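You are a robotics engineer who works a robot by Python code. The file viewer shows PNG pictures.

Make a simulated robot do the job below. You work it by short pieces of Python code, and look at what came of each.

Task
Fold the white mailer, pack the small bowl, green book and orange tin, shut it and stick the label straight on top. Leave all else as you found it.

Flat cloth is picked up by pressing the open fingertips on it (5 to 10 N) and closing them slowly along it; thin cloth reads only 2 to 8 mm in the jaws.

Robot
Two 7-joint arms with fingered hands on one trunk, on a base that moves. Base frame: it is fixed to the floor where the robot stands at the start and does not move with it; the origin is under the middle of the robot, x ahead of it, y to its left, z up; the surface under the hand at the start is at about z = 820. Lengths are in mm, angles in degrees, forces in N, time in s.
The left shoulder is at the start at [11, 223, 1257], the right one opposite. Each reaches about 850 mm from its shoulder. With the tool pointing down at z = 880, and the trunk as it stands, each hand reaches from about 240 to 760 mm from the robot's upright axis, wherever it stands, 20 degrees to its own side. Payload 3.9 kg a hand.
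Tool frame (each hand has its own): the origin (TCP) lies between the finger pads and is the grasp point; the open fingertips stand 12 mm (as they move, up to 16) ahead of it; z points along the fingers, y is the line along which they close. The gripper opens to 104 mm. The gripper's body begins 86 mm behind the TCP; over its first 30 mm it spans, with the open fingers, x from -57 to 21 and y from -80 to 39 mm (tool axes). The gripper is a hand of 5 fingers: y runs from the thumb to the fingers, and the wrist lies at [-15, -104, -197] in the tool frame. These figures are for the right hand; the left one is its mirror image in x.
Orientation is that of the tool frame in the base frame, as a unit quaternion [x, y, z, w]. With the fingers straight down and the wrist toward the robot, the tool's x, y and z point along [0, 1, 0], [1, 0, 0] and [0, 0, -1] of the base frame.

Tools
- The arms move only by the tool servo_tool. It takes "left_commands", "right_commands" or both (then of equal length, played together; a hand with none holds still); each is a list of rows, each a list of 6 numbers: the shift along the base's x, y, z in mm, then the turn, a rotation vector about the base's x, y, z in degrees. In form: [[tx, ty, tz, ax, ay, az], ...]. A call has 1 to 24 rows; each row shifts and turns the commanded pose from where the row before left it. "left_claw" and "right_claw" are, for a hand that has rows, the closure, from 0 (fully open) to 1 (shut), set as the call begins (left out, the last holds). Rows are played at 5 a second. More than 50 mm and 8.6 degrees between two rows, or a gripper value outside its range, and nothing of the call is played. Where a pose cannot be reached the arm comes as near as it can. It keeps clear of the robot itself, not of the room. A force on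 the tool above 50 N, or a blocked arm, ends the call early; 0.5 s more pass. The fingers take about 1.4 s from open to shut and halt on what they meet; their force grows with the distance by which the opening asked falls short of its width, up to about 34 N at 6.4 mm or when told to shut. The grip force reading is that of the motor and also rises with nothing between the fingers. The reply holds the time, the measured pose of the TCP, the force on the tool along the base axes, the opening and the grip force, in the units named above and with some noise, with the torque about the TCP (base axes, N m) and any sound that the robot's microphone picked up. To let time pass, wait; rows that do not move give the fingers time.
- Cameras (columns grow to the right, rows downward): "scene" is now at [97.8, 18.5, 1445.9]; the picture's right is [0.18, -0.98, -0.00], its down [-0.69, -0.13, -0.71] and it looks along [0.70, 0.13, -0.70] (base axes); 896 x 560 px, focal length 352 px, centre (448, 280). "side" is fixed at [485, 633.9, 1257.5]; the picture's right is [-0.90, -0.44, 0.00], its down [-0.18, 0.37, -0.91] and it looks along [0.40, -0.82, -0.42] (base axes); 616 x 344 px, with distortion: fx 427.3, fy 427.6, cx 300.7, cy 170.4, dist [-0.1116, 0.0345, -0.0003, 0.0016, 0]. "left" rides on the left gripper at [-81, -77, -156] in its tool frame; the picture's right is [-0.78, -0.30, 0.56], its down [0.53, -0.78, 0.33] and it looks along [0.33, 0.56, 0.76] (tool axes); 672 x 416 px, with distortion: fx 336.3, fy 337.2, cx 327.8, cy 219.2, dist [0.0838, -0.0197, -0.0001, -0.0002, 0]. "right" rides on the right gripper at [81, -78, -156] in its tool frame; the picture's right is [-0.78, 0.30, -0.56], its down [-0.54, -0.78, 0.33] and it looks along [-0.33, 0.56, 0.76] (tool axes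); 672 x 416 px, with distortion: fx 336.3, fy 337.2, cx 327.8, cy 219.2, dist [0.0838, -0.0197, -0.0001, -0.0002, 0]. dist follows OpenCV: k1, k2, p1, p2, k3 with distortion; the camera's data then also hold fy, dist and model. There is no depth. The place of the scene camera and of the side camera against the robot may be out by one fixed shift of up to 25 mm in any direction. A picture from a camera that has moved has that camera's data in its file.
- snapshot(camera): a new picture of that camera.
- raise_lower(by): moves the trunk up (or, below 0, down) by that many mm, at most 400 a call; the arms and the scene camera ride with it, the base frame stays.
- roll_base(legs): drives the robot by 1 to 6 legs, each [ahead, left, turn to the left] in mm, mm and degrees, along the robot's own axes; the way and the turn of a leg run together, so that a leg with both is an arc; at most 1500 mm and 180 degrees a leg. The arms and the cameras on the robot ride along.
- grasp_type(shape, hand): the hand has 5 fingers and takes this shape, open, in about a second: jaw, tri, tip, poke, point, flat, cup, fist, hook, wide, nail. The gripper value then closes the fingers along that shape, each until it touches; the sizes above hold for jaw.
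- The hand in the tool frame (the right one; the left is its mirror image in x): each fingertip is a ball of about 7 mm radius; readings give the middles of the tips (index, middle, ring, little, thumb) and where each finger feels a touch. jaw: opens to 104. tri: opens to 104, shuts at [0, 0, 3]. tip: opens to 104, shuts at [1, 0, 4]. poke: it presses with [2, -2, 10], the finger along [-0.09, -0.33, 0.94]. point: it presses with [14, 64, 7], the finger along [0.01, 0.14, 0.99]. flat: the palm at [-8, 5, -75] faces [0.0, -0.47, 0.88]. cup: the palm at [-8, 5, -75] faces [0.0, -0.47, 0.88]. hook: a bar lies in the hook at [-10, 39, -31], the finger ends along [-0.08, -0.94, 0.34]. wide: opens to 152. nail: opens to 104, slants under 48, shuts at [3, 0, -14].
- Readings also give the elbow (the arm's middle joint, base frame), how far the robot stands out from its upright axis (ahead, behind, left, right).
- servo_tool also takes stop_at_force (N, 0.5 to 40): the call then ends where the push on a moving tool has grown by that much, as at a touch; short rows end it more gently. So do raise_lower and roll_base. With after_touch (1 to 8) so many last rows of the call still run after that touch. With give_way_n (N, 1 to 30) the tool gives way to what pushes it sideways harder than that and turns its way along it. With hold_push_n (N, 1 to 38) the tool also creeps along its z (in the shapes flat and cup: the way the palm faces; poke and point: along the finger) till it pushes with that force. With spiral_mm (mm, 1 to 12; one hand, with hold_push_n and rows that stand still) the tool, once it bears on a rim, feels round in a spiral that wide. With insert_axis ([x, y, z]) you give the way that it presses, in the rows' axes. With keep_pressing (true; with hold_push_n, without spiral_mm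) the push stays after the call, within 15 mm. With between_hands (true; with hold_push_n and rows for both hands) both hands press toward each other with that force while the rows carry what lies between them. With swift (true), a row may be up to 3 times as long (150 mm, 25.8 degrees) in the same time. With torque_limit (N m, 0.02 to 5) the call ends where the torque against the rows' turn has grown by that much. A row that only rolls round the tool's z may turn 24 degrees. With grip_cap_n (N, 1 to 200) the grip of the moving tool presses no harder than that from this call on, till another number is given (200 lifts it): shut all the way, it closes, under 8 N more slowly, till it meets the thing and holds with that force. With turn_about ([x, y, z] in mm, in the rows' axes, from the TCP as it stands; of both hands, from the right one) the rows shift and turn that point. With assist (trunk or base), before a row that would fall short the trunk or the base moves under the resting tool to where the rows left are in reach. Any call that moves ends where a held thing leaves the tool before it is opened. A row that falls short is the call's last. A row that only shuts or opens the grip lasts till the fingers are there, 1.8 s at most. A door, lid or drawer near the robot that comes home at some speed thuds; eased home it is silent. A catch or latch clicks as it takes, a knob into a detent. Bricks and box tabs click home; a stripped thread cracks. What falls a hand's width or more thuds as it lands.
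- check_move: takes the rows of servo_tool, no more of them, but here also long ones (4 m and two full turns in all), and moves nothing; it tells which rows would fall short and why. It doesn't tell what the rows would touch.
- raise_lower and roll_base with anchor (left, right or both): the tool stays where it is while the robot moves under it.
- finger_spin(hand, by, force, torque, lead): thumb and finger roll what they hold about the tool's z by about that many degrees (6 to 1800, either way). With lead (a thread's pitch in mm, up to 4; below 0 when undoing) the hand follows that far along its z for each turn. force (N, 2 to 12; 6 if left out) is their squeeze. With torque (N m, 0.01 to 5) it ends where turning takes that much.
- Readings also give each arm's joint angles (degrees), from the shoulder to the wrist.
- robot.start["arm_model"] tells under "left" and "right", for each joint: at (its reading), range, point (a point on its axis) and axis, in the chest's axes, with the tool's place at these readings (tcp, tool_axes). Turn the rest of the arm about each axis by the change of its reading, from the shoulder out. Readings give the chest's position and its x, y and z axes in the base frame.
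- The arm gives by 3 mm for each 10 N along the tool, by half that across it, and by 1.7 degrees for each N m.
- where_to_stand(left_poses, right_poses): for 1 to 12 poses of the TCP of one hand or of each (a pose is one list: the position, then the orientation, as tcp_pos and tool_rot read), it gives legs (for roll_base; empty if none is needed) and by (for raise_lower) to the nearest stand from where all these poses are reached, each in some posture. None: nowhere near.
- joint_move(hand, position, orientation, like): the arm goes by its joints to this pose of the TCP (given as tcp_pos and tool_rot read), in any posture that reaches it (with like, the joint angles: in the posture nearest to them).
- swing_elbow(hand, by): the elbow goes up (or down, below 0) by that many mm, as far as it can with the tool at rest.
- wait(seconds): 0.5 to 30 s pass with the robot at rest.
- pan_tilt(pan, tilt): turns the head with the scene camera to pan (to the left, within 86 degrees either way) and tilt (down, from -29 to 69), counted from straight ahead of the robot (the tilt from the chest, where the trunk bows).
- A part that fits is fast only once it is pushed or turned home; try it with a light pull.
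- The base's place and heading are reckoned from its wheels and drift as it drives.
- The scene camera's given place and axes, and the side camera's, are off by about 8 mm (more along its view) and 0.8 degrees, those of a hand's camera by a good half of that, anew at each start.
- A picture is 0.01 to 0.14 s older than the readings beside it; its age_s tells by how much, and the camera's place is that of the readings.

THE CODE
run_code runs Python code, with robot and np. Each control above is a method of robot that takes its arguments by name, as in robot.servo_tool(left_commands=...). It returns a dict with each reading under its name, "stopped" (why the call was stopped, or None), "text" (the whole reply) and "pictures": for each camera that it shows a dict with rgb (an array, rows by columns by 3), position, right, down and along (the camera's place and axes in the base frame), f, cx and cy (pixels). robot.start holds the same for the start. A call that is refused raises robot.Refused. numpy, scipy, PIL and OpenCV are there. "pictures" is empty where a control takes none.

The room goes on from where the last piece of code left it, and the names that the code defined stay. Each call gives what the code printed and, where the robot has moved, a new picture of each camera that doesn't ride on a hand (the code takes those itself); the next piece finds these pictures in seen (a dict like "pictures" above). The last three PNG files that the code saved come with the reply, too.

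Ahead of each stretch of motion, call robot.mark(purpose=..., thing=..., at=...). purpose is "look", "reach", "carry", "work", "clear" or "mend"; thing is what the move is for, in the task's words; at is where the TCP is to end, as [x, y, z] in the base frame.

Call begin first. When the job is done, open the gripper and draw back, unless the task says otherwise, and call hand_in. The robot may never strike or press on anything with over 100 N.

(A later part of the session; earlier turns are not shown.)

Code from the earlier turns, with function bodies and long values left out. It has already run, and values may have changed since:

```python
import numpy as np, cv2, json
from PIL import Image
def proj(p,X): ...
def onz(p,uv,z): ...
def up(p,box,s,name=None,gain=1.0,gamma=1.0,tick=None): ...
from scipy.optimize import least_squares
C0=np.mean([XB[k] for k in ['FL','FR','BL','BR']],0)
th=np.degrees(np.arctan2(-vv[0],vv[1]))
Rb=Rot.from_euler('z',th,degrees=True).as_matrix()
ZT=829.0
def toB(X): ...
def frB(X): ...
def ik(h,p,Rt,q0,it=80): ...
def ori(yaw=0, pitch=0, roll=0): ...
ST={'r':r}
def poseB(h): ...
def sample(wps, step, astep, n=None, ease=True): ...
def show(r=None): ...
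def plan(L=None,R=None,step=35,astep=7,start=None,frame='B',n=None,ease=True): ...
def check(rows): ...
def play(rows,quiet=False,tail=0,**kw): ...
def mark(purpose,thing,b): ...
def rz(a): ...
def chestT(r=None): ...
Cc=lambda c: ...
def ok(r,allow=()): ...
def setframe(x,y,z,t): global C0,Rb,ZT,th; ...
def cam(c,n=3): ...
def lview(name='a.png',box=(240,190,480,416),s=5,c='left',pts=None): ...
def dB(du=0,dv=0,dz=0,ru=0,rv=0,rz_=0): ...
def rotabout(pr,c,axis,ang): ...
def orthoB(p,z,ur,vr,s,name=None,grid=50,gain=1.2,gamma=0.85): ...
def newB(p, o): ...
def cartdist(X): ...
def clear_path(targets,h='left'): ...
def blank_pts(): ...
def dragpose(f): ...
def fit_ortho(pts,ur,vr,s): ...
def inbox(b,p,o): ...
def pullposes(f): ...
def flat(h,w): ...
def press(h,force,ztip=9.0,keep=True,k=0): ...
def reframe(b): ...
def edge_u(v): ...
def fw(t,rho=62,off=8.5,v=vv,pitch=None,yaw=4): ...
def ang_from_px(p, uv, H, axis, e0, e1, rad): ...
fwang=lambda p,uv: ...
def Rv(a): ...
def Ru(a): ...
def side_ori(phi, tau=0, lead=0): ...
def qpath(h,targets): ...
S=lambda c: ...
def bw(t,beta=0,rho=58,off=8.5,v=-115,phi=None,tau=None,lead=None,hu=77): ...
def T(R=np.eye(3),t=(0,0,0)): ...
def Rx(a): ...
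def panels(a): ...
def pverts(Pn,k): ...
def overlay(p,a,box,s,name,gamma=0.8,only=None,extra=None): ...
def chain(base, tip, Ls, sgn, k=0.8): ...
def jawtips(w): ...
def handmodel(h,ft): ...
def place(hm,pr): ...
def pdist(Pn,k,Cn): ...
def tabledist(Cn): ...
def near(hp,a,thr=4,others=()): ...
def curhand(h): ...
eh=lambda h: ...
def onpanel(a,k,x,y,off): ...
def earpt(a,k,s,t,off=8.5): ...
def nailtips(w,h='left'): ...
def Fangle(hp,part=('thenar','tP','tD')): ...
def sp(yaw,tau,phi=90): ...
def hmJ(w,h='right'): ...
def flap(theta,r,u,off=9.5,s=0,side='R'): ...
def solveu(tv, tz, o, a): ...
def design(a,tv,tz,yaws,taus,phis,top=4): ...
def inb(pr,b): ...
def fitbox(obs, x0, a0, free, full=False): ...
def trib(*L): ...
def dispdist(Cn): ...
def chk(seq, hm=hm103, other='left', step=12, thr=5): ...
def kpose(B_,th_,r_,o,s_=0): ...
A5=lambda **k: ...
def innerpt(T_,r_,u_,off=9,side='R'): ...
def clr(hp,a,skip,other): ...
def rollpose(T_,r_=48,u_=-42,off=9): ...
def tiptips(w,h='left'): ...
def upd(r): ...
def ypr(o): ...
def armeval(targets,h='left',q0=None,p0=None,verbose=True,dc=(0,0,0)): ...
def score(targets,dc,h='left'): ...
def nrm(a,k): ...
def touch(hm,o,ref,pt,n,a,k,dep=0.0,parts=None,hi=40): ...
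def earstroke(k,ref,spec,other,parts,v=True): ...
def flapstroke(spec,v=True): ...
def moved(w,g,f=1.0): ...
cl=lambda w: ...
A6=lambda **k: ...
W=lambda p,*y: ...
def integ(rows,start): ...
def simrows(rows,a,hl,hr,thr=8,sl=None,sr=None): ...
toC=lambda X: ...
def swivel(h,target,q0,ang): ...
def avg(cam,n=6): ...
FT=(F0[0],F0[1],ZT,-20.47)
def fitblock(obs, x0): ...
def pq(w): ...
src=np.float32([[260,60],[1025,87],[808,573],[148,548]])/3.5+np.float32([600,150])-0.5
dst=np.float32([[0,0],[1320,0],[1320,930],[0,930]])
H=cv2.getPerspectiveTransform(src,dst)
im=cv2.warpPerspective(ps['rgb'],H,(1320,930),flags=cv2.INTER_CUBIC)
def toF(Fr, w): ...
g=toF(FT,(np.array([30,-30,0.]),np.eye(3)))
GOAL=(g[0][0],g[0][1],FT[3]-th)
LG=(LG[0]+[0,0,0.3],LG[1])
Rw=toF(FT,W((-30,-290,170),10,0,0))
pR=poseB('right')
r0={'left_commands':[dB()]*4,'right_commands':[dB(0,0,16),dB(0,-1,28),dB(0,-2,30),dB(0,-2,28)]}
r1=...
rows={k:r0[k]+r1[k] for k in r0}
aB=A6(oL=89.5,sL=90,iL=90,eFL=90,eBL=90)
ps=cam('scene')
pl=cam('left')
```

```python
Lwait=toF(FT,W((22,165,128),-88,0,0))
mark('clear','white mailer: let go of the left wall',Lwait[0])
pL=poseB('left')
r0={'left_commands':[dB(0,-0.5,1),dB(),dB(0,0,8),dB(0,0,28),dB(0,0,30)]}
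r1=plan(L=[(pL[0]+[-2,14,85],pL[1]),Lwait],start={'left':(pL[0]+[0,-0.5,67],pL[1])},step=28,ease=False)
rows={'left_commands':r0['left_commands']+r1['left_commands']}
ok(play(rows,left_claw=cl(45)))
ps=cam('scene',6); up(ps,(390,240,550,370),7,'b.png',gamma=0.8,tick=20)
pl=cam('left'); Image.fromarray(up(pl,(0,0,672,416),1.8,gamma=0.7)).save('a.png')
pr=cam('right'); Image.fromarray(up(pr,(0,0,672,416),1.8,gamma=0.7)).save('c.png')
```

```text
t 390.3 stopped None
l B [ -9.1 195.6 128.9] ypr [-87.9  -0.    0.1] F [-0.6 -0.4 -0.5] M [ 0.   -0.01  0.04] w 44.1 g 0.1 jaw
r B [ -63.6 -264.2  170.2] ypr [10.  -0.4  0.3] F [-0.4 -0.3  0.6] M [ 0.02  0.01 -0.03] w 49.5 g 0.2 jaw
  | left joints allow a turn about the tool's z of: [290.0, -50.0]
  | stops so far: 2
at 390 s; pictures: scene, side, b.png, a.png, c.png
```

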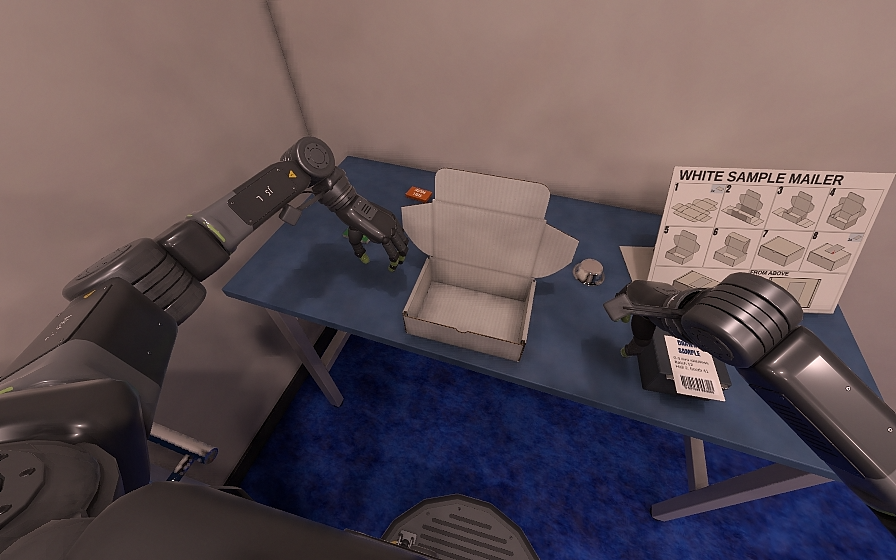

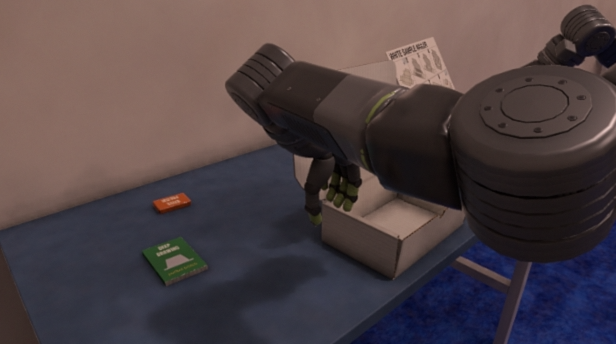

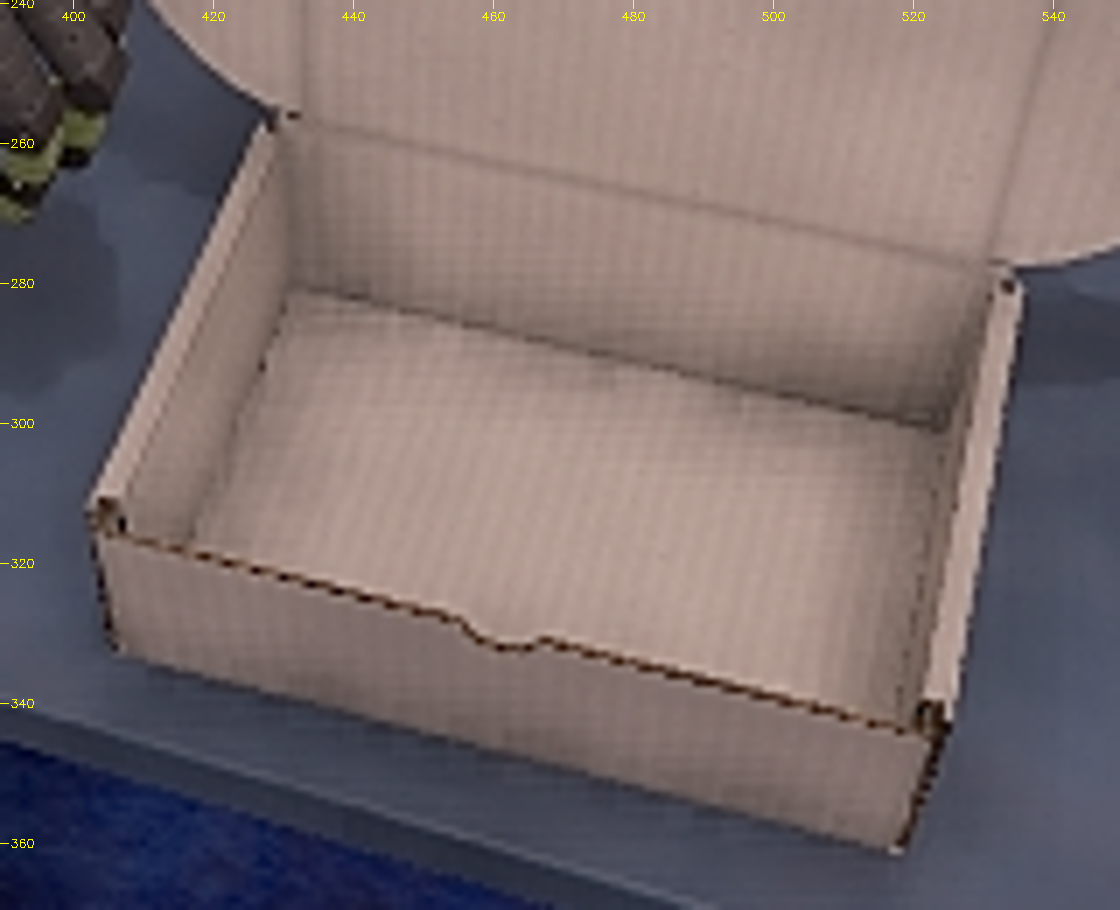

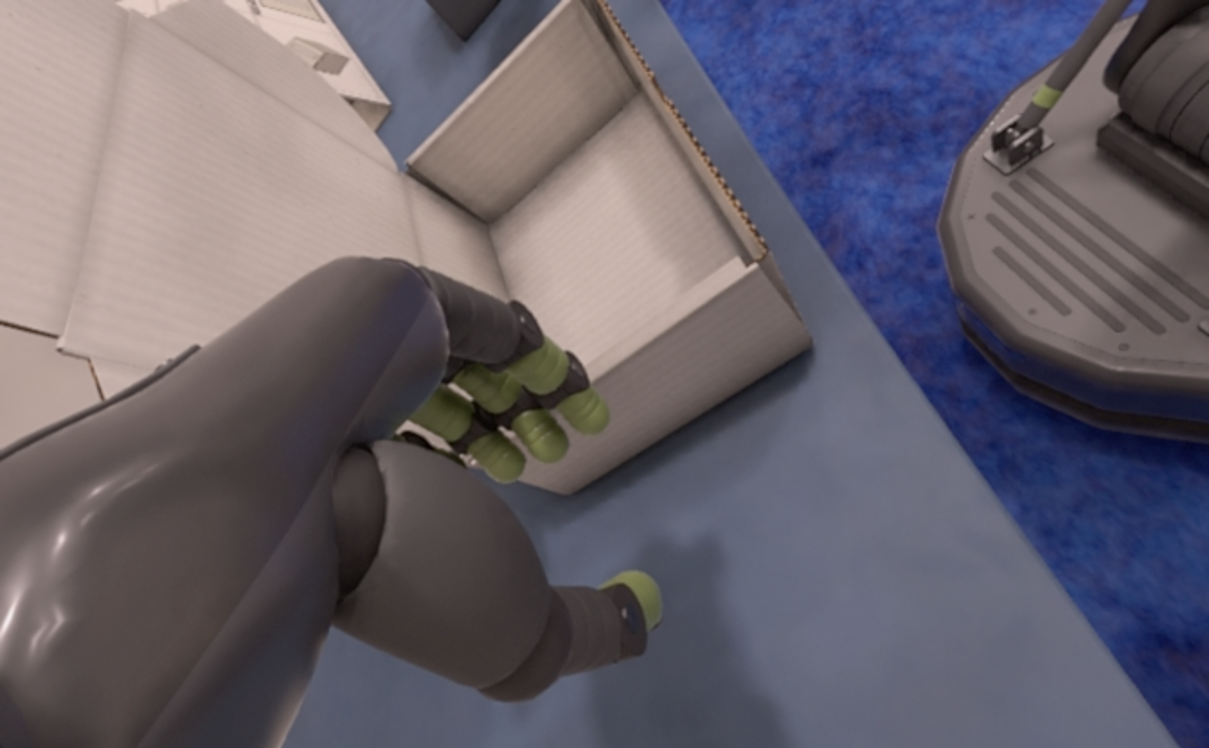

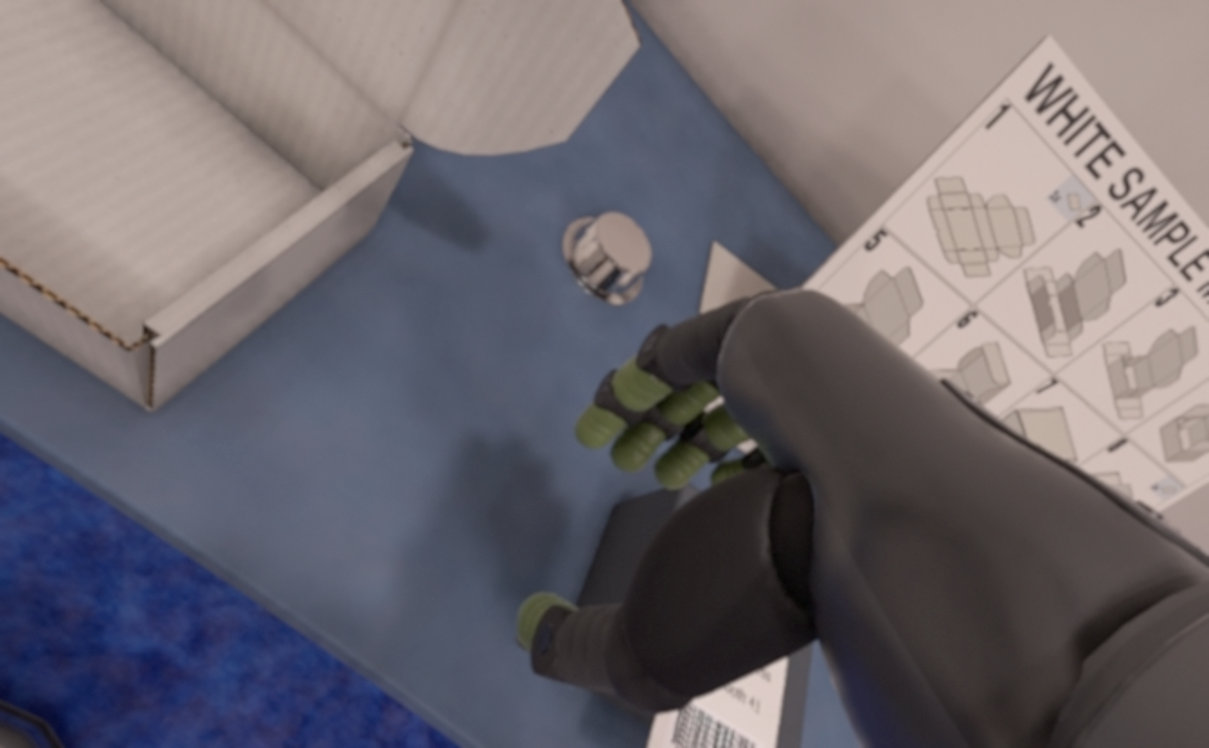

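```python
obs=[(ps,(390,240),7,[('front',0,-119,116,652),('front',0,119,900,853),('front',77,-118,98,532),('front',77,118,944,734),('front',66,0,507,648),('base',76,111.5,289,287),('base',76,-111.5,945,430),('stripL',7,-74.5,273,126),('stripR',0,74.5,1021,285)]),
(pr,(0,0),1.8,[('front',0,119,151,409),('front',77,118,147,340),('stripR',0,74.5,412,150),('dR',68,119,640,45),('dR',68,66,568,141)]),
(pl,(0,0),1.8,[('outL',0,78.5,813,347),('outL',0,-78.5,570,494),('front',77,-118,767,253),('base',76,-111.5,488,222),('lid',150,110,57,350)])]
z,aB=fitbox(obs,(2,0,1.7),aB,['F','B','L','oL','oR'])
reframe(z[:3]); F3=(C0[0],C0[1],ZT,th); print(F3)
Image.fromarray(np.hstack([up(ps,(568,250,612,294),14,None,gamma=0.8,tick=10),up(pr,(308,112,366,176),9.625,None,gamma=0.8,tick=10)])).save('a.png')
```

```text
pose [ 2.8 -0.4  2.2] {'F': 86.5, 'B': 90.3, 'L': -8.1, 'oL': 86.3, 'oR': 87.8} rms 1.83 max 6.6
(np.float64(623.9894069719358), np.float64(-36.34194957402476), 820.2, np.float64(-18.226814044251206))
at 390 s; pictures: a.png
```

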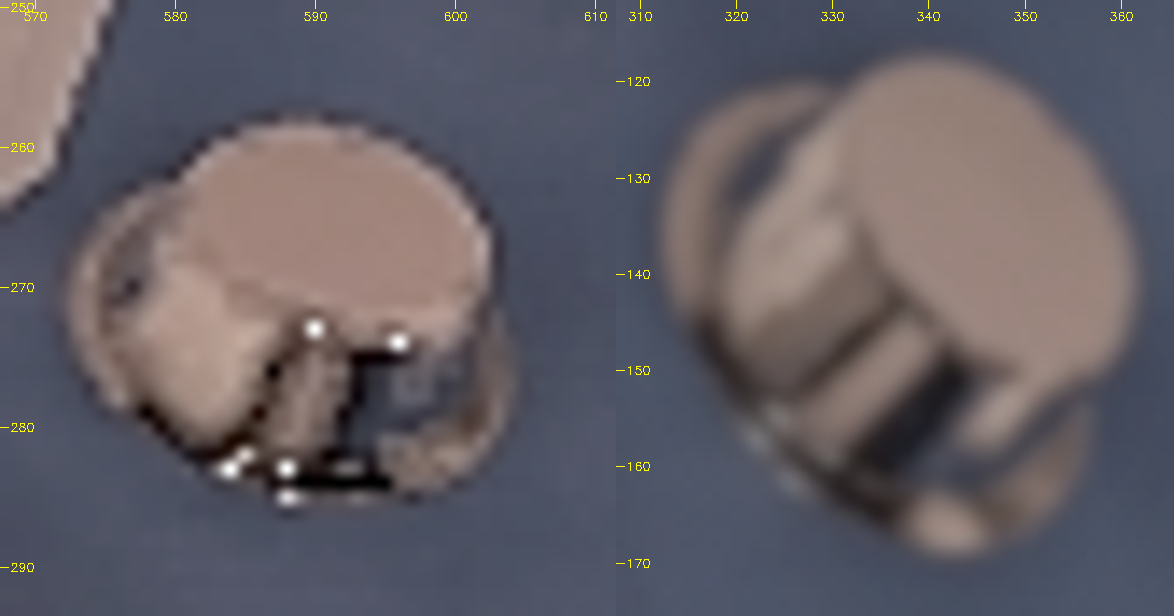

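```python
setframe(*FT)
def fitbowl(obs,x0):
    def f(z):
        res=[]
        for p,b,s,rim,top in obs:
            for L,h,r_ in ((rim,1,z[2]),(top,z[4],z[3])):
                X=toB(onz(p,np.array(L,float)/s+np.array(b)-.5,ZT+h)); res+=list(np.linalg.norm(X[:,:2]-z[:2],axis=1)-r_)
        return np.array(res)
    so=least_squares(f,x0); print(so.x.round(1),'rms',np.sqrt((so.fun**2).mean()).round(2)); return so.x
ob=[(ps,(568,250),14,[(65,305),(170,182),(110,405),(300,500),(420,492),(515,385)],[(195,200),(300,122),(430,155),(490,240),(400,325),(250,295)]),
(pr,(308,112),9.625,[(45,230),(190,85),(90,365),(215,510),(340,555),(478,440)],[(225,150),(320,55),(470,140),(522,280),(450,385),(290,290)])]
BW=fitbowl(ob,[238,-272,36,24,30])
for o in ob: fitbowl([o],BW)
# reach from the planned stand
def chest_at(u,v,hd):
    c,A=chestT(); x,y,h0=ST['r']['robot x, y, heading']; rel=rz(-h0)@(c-np.array([x,y,0])); h1=th+hd
    b=frB([u,v,0]); return np.r_[b[:2],0]+rz(h1)@rel, rz(h1-h0)@A
def reach(h,ws,stand,q0=None):
    c,A=chest_at(*stand); q=np.array(ST['r'][h+'_joint angles'] if q0 is None else q0,float); prev=None
    for p,o in ws:
        S=[(frB(p),Rb@o)]*4 if prev is None else sample([prev,(frB(p),Rb@o)],30,7)[1:]
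        for pp,R in S: q,e,pts=ik(h,A.T@(pp-c),A.T@R,q,it=20)
        prev=(frB(p),Rb@o); Wp=toB(pts@A.T+c); print(h[0],np.round(p),ypr(o),'q',q.round(),'err %.1f'%e,'elbow',Wp[3].round(),'J6',Wp[5].round())
STAND=(-265,-82,-18)
reach('left',[W((22,165,128),-88,0,0),W((200,322,100),-94,0,0),W((225,322,11),-94,0,0),W((30,200,130),-90,0,0),W((30,8,130),-88,0,0),W((30,8,14),-88,0,0),W((30,8,130),-88,0,0),W((100,240,130),-40,0,0),W((414,233,11),-7,0,0),W((100,240,130),-40,0,0),W((30,8,130),-88,0,0)],STAND)
reach('right',[W((90,-380,170),-11,0,0),W((238,-272,80),10,0,0),W((238,-272,20),10,0,0),W((60,-270,130),20,0,0),W((28,-100,130),27,0,0),W((28,-100,24),27,0,0)],STAND)
```

```text
[ 247.  -273.4   38.7   25.3   28.9] rms 1.11
[ 247.3 -272.7   38.5   24.7   30.1] rms 0.58
[ 246.4 -274.    38.7   25.9   28.4] rms 0.63
l [ 22. 165. 128.] [-88.  -0.   0.] q [ 12. 108. -58. 131. -51.  22.  97.] err 0.0 elbow [-99. 431. 545.] J6 [ 33. 270. 325.]
l [200. 322. 100.] [-94.  -0.   0.] q [ 23.  83. -45.  72. -51.  72.  76.] err 0.0 elbow [-57. 424. 414.] J6 [222. 425. 297.]
l [225. 322.  11.] [-94.  -0.   0.] q [ 32.  68. -54.  51. -55.  73.  67.] err 0.0 elbow [-19. 384. 347.] J6 [247. 425. 208.]
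l [ 30. 200. 130.] [-90.  -0.   0.] q [ 13. 111. -61. 126. -36.  28.  80.] err 0.0 elbow [-106.  429.  559.] J6 [ 45. 304. 327.]
l [ 30.   8. 130.] [-88.  -0.   0.] q [-56. 134.  10. 137. -16. -11.  92.] err 0.0 elbow [ 73. 290. 571.] J6 [ 41. 113. 327.]
l [30.  8. 14.] [-88.  -0.   0.] q [-65. 144.  11. 126. -49. -25. 121.] err 165.2 elbow [107. 232. 555.] J6 [ 81. 100. 283.]
l [ 30.   8. 130.] [-88.  -0.   0.] q [-56. 133.  10. 137. -13. -11.  88.] err 0.0 elbow [ 72. 292. 569.] J6 [ 41. 113. 327.]
l [100. 240. 130.] [-40.  -0.   0.] q [ 16. 113. -67. 127.   8.  -2.  73.] err 0.0 elbow [-116.  428.  569.] J6 [ 30. 319. 327.]
l [414. 233.  11.] [-7. -0.  0.] q [-65. 130.  21.  68.  20.  -3. 116.] err 282.3 elbow [ 81. 298. 535.] J6 [332. 254. 372.]
l [100. 240. 130.] [-40.  -0.   0.] q [ 16. 113. -67. 127.   7.  -2.  75.] err 0.0 elbow [-116.  428.  569.] J6 [ 30. 319. 327.]
l [ 30.   8. 130.] [-88.  -0.   0.] q [-58. 127.  15. 137.  20. -11.  54.] err 0.0 elbow [ 62. 318. 549.] J6 [ 41. 113. 327.]
r [  90. -380.  170.] [-11.  -0.   0.] q [ 48.  50. -60. 124.  36. -80.  57.] err 0.0 elbow [-234. -579.  319.] J6 [ -15. -375.  367.]
r [ 238. -272.   80.] [10. -0.  0.] q [ 56.  22. -72.  83.  39. -57.  34.] err 0.0 elbow [-111. -478.  291.] J6 [ 138. -305.  277.]
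r [ 238. -272.   20.] [10. -0.  0.] q [ 50.  19. -72.  75.  35. -50.  32.] err 0.0 elbow [-119. -459.  264.] J6 [ 138. -305.  217.]
r [  60. -270.  130.] [20. -0.  0.] q [ 46.  44. -69. 126.  37. -68.  38.] err 0.0 elbow [-217. -559.  295.] J6 [ -33. -320.  327.]
r [  28. -100.  130.] [27. -0.  0.] q [ 52.  18. -85. 125.  26. -82.  54.] err 0.0 elbow [-112. -453.  267.] J6 [ -58. -161.  327.]
r [  28. -100.   24.] [27. -0.  0.] q [ 37.  19. -85. 112.  12. -69.  47.] err 0.0 elbow [-174. -441.  208.] J6 [ -58. -161.  221.]
at 390 s; pictures: none, as the robot has not moved
```

```python
print(ST['r']['left_joint angles'])
mark('reach','small bowl, green book and orange tin: stand closer',poseB('left')[0])
r=upd(robot.roll_base(legs=[[196,80,-21.5]],anchor='left')); show(r)
rb=toB(np.r_[r['robot x, y, heading'][:2],0]); print('robot',rb.round(),r['robot x, y, heading'][2]-th, r['left_joint angles'],toB(r['left_elbow']).round())
```

```text
[57.2, 44.1, -53.6, 63.5, -79.5, 83.7, 98.3]
t 395.1 stopped None
l B [  7.3 171.  128.8] ypr [-87.1   0.   -0.2] F [ 0.  -0.3  0.6] M [0.   0.   0.03] w 44.1 g 0.2 jaw
r B [  84.4 -380.7  171.2] ypr [-10.6  -0.2   0.3] F [ 0.8  0.4 -1.6] M [-0.01  0.04  0.02] w 49.5 g 0.1 jaw
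  | stops so far: 2
robot [-271. -107. -820.] -17.130000000000003 [22.6, 109.4, -69.0, 130.1, -47.5, 25.8, 91.6] [-131.  418.  544.]
at 395 s; pictures: scene, side
```

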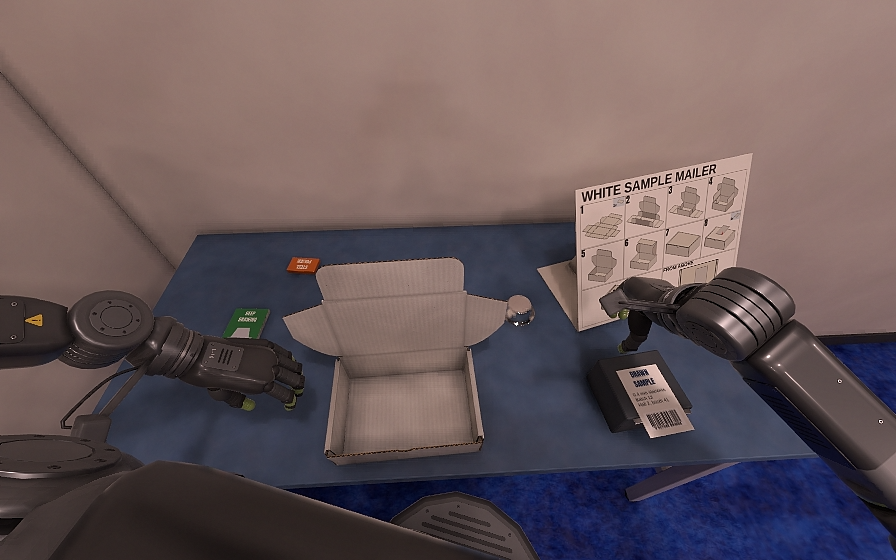

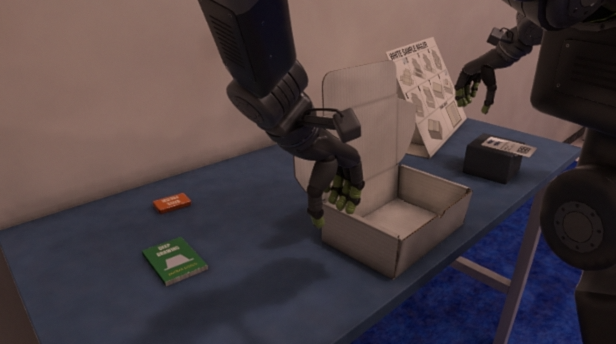

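```python
ps=cam('scene',8)
up(ps,(275,245,545,470),4.4,'a.png',gamma=0.8,tick=20)
Image.fromarray(np.hstack([up(ps,(212,250,332,350),6,None,gamma=0.8,tick=20),up(ps,(498,286,548,336),12,None,gamma=0.8,tick=10)])).save('b.png')
up(ps,(575,340,705,450),8,'c.png',gamma=0.8,tick=10)
```

```text
at 395 s; pictures: a.png, b.png, c.png
```

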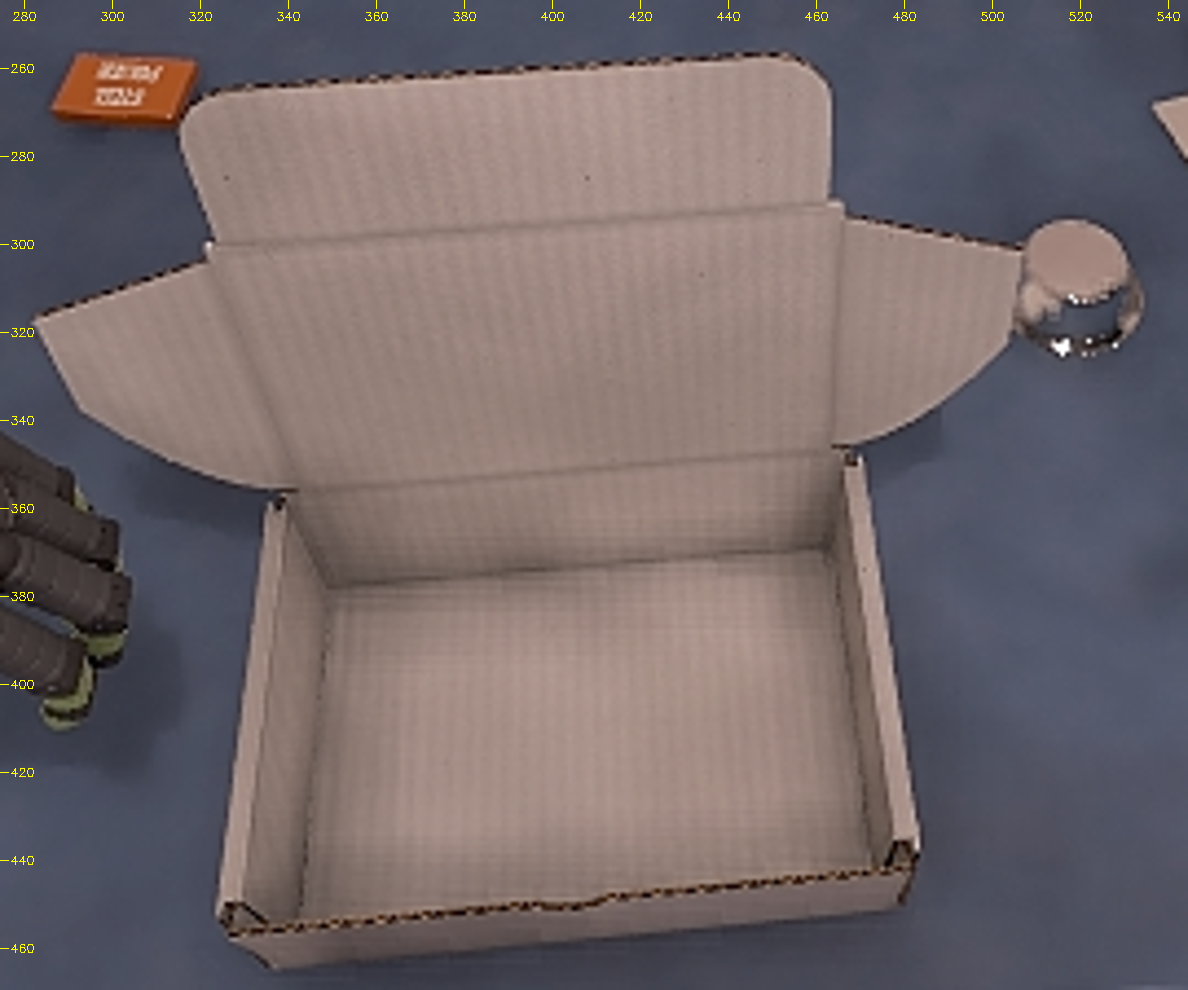

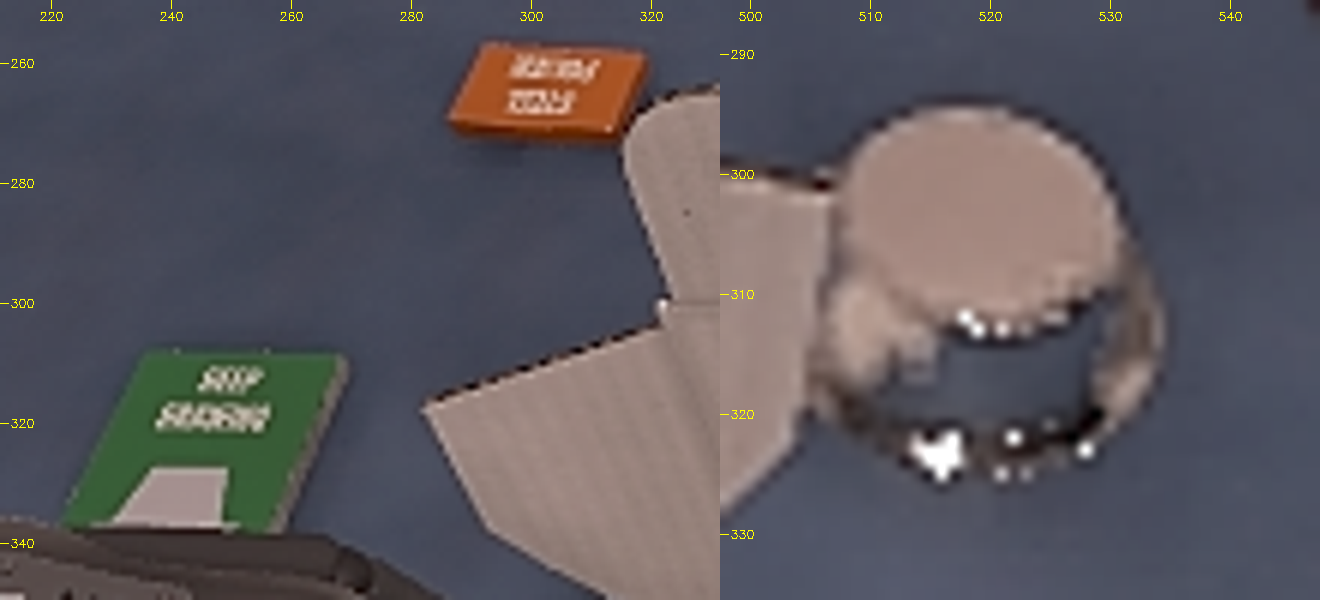

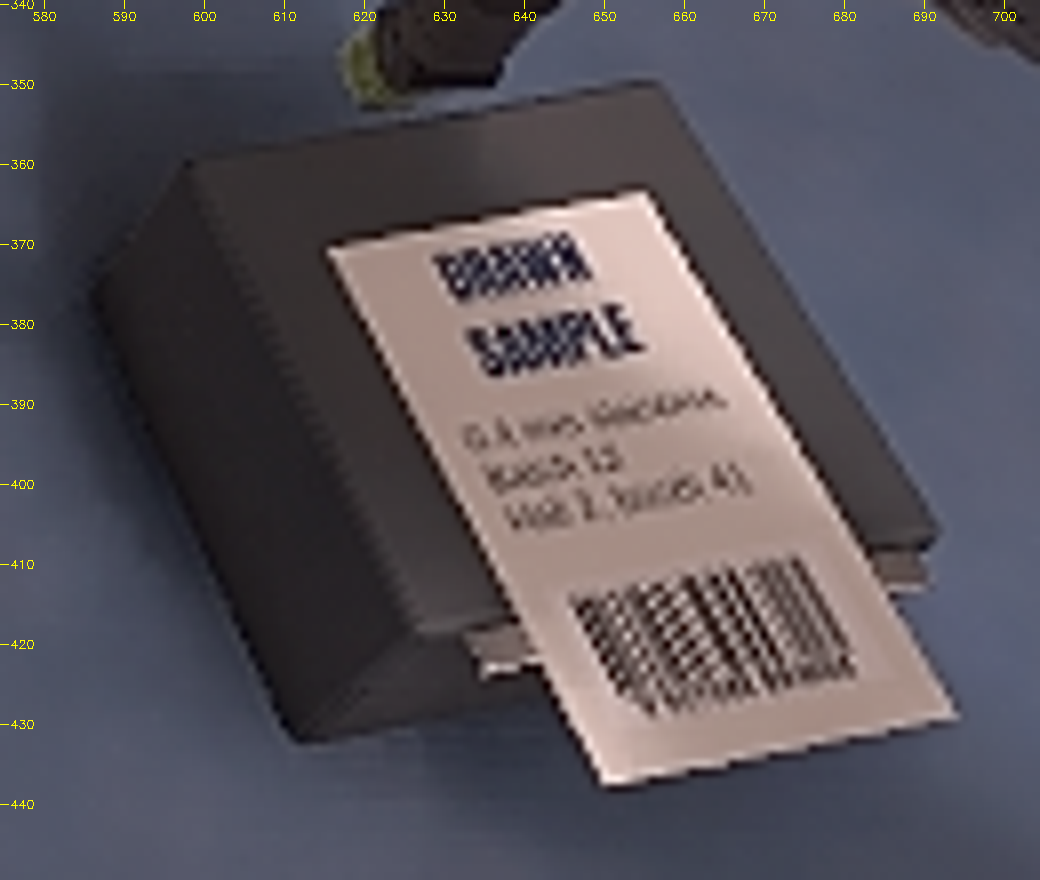

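```python
setframe(*F3)
obs=[(ps,(275,245),4.4,[('front',0,-119,272,968),('front',0,119,903,908),('front',77,-118,229,936),('front',77,118,914,868),('front',66,0,572,906),('base',76,111.5,328,588),('base',76,-111.5,826,547),('lid',150,110,210,246),('lid',150,-110,842,204),('dL',68,-119,35,319),('dL',68,-66,81,410),('lid',0,110,298,492),('lid',0,-110,834,449)])]
z,aB=fitbox(obs,(0,0,0),A6(oL=89,sL=90,iL=90,eFL=90,eBL=90),['F','B','L'])
reframe(z[:3]); F4=(C0[0],C0[1],ZT,th)
overlay(ps,aB,(275,245,545,470),4.4,'a.png',only=['front','back','lid','dR','dL','tuck','stripL','stripR','base'])
# items in the box frame
X=toB(onz(ps,np.array([(483,42),(650,54),(612,133),(447,121)])/6+np.array([212,250])-.5,ZT+9.3)); print('tin',X.round(1))
e=(X[0]-X[1]+X[3]-X[2])/2; TN=np.r_[X.mean(0)[:2],np.degrees(np.arctan2(e[1],e[0]))-90]; print(TN.round(1),np.linalg.norm(e).round(1),np.linalg.norm((X[0]+X[1]-X[2]-X[3])/2).round(1))
X=toB(onz(ps,np.array([(143,350),(340,354),(267,530),(63,525)])/6+np.array([212,250])-.5,ZT+9.2)); print('book',X.round(1))
e=(X[0]+X[1]-X[2]-X[3])[:2]; e/=np.linalg.norm(e); BK=np.r_[(X[0]+X[1])[:2]/2-e*52.5,np.degrees(np.arctan2(e[1],e[0]))]; print(BK.round(1),np.linalg.norm(X[0]-X[1]).round(1))
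ob=[(ps,(498,286),12,[(95,385),(160,450),(280,478),(380,445),(445,340),(430,275)],[(125,190),(170,125),(250,103),(350,145),(398,230),(280,320),(170,290)])]
BW=fitbowl(ob,[210,-250,38,25,29])
print('card',toB(onz(ps,[(578,331),(537,268)],ZT)).round(),'robot',toB(np.r_[ST['r']['robot x, y, heading'][:2],0]).round(),ST['r']['robot x, y, heading'][2]-th); show(ST['r'])
```

```text
pose [-0.9  2.6  0.5] {'F': 84.6, 'B': 86.1, 'L': -1.0} rms 0.71 max 1.3
tin [[416.2 284.9   9.3]
 [403.1 213.9   9.3]
 [359.2 222.8   9.3]
 [371.7 290.7   9.3]]
[387.6 253.1 -10.5] 70.6 44.8
book [[264.2 379.6   9.2]
 [255.9 306.3   9.2]
 [180.8 313.6   9.2]
 [189.1 384.9   9.2]]
[207.7 347.3  -4.8] 73.7
[ 206.7 -250.1   37.6   24.9   29.3] rms 1.1
card [[ 143. -369.    0.]
 [ 332. -328.    0.]] robot [-307.  -65. -820.] -19.86432612141978
t 395.1 stopped None
l B [-15.  199.7 128.8] ypr [-89.9   0.   -0.2] F [-0.  -0.3  0.6] M [0.   0.   0.03] w 44.1 g 0.2 jaw
r B [  35.6 -355.   171.2] ypr [-13.3  -0.2   0.3] F [ 0.8  0.4 -1.6] M [-0.01  0.04  0.02] w 49.5 g 0.1 jaw
  | stops so far: 2
at 395 s; pictures: a.png
```

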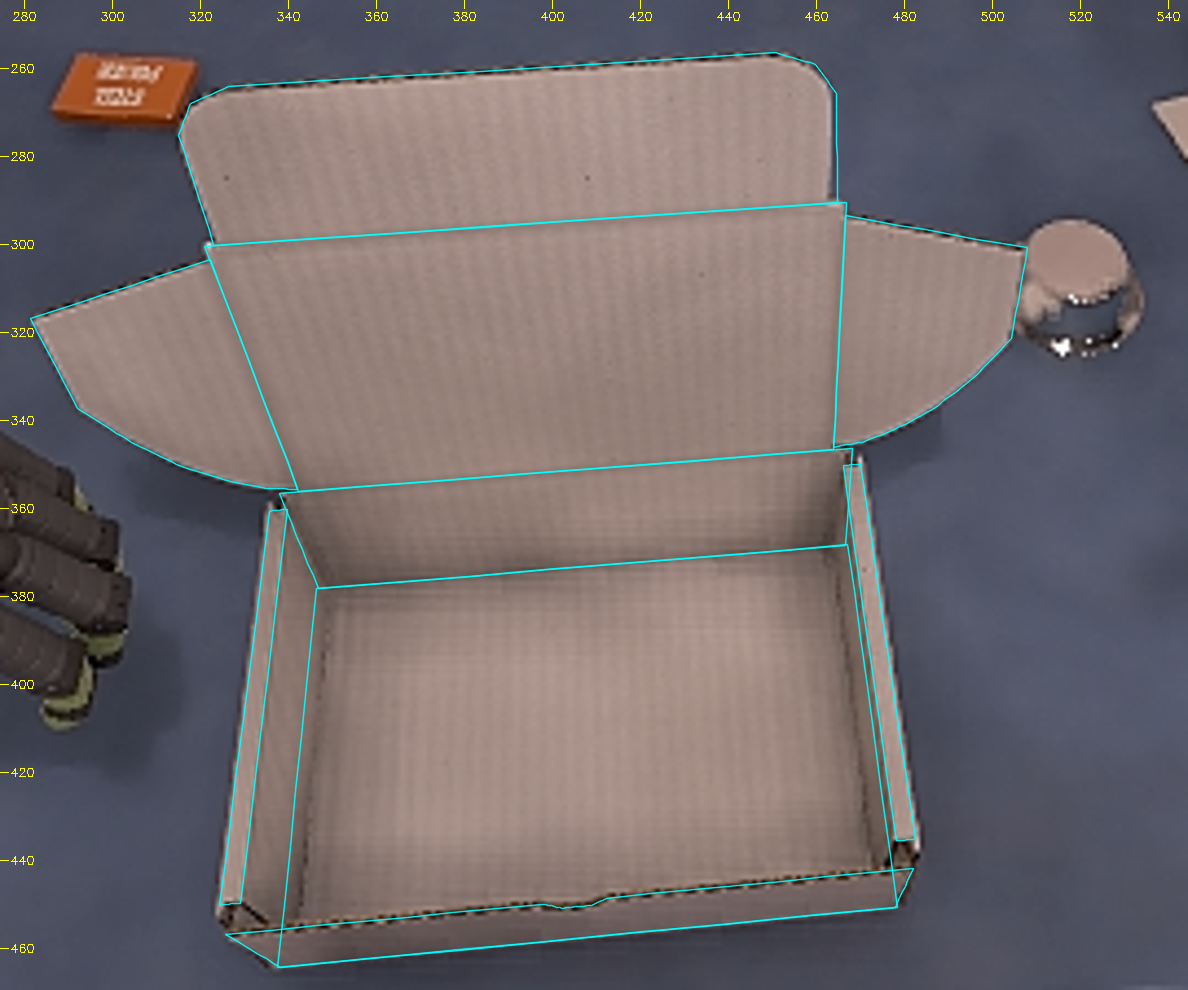

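```python
BK[2]=-6.0
Lw=[W((40,272,120),-92,0,0),W((150,335,85),-95,0,0),W((BK[0]-2,BK[1],48),BK[2]-90,0,0)]
Rw=[W((120,-305,130),15,0,0),W((185,-262,90),35,0,0),W((BW[0],BW[1],62),40,0,0)]
rows=plan(L=Lw,R=Rw,step=30,astep=6); hL92=hmJ(92,'left'); hR80=hmJ(80)
simrows(rows,aB,hL92,hR80,thr=20)
low=plan(L=Lw+[W((BK[0]-2,BK[1],10),BK[2]-90,0,0)],R=Rw+[W((BW[0],BW[1],18),40,0,0)],n=20); check(low)
```

```text
CHECK: every row is in reach
left fingertips at the last pose, as now bent (base frame): [[909.0, 208.0, 828.0], [924.0, 201.0, 828.0], [940.0, 194.0, 832.0], [952.0, 187.0, 844.0], [938.0, 261.0, 829.0]]
right fingertips at the last pose, as now bent (base frame): [[772.0, -319.0, 835.0], [779.0, -335.0, 835.0], [786.0, -349.0, 839.0], [793.0, -363.0, 851.0], [715.0, -349.0, 836.0]]
at 395 s; pictures: scene, side
```

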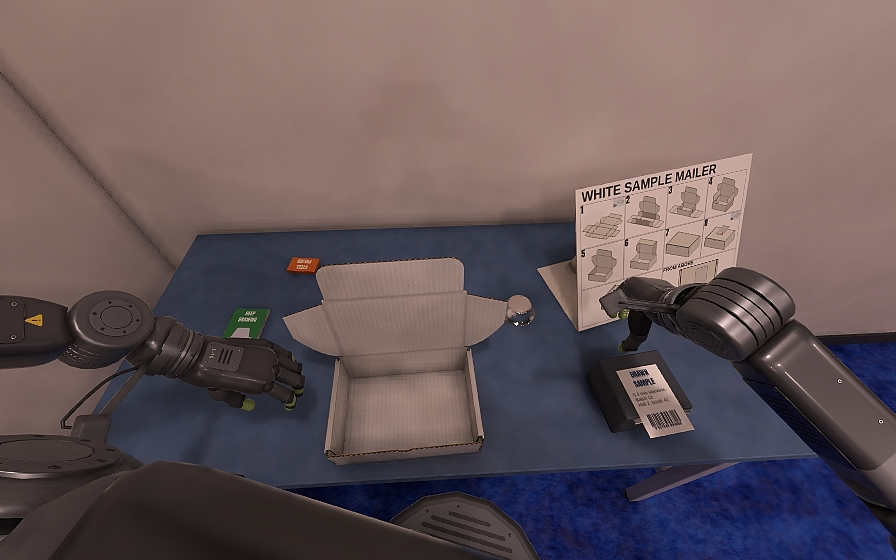

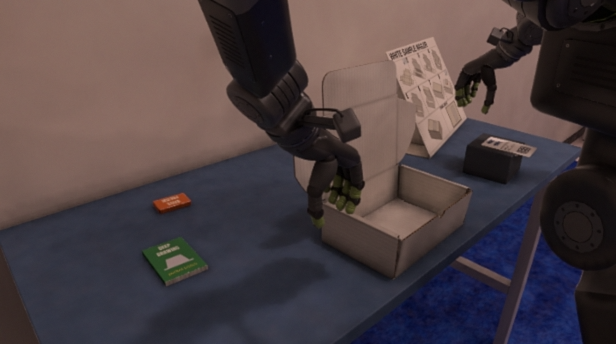

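```python
c0=onz(ps,[(578,331)],ZT)[0]; e1=Rb@rz(-2.7)@np.array([114,-417,0.]); e2=Rb@rz(-2.7)@np.array([123,47,285.])
CARD=(c0,e1,e2); print(proj(ps,np.array([c0+e2,c0+e1+e2])).round())
def carddist(Cn):
    c0,e1,e2=CARD; G=np.array([c0+e1*a+e2*b for a in np.linspace(0,1,40) for b in np.linspace(0,1,30)])
    return np.linalg.norm(frB(Cn)[:,None]-G[None],axis=2).min(1)
ds=[]
for w in integ(low['right_commands'],poseB('right')):
    hp=place(hR80,w); d=carddist(hp[0])-hp[1]; ds.append((round(d.min()),hp[2][d.argmin()]))
print(ds)
if min(d for d,_ in ds)>15:
    mark('reach','small bowl and green book',Rw[-1][0])
    ok(play(rows,left_claw=cl(92),right_claw=cl(80)))
    pl=cam('left'); pr=cam('right')
    def rect(c,yaw,L,Wd,z): return np.array([rz(yaw)@np.array([a*L/2,b*Wd/2,0])+[c[0],c[1],z] for a,b in ((1,1),(1,-1),(-1,-1),(-1,1))])
    def circ(c,r_,z): return np.array([[c[0]+r_*np.cos(t),c[1]+r_*np.sin(t),z] for t in np.linspace(0,2*np.pi,30)])
    def drawon(p,polys,box,s,name,gamma=0.7):
        im=up(p,box,s,gamma=gamma,tick=20)
        for V in polys:
            V=np.vstack([np.linspace(x,y,6) for x,y in zip(V,np.roll(V,-1,0))]); q=((proj(p,frB(V))-np.array(box[:2])+.5)*s).astype(np.int32); cv2.polylines(im,[q],True,(0,255,255),1,cv2.LINE_AA)
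        Image.fromarray(im).save(name)
    drawon(pl,[rect(BK,BK[2],105,73.5,9.2)],(200,170,500,416),4,'a.png'); drawon(pr,[circ(BW,38,1),circ(BW,25,29)],(200,170,500,416),4,'b.png')
```

```text
[[578. 186.]
 [766. 148.]]
[(116, 'iD'), (111, 'iD'), (99, 'iD'), (88, 'mD'), (76, 'mD'), (65, 'rD'), (53, 'rD'), (43, 'rD'), (34, 'lM'), (25, 'lM'), (23, 'lM'), (28, 'lP'), (32, 'lP'), (32, 'palm'), (33, 'palm'), (32, 'palm'), (29, 'palm'), (24, 'palm'), (24, 'palm'), (24, 'palm'), (25, 'palm')]
t 398.5 stopped None
l B [207.5 345.3  49.7] ypr [-95.6  -0.1   0.1] F [ 0.3 -0.6 -0.9] M [-0.03  0.01 -0.05] w 92.9 g 0.2 jaw
r B [ 210.  -251.5   62. ] ypr [39.9  0.1  0.3] F [-0.2 -0.5  0.9] M [-0.04 -0.02  0.  ] w 80.5 g 0.0 jaw
  | left joints allow a turn about the tool's z of: [270.0, -60.0]
  | right joints allow a turn about the tool's z of: [130.0, -40.0]
  | stops so far: 2
at 398 s; pictures: scene, side, a.png, b.png
```

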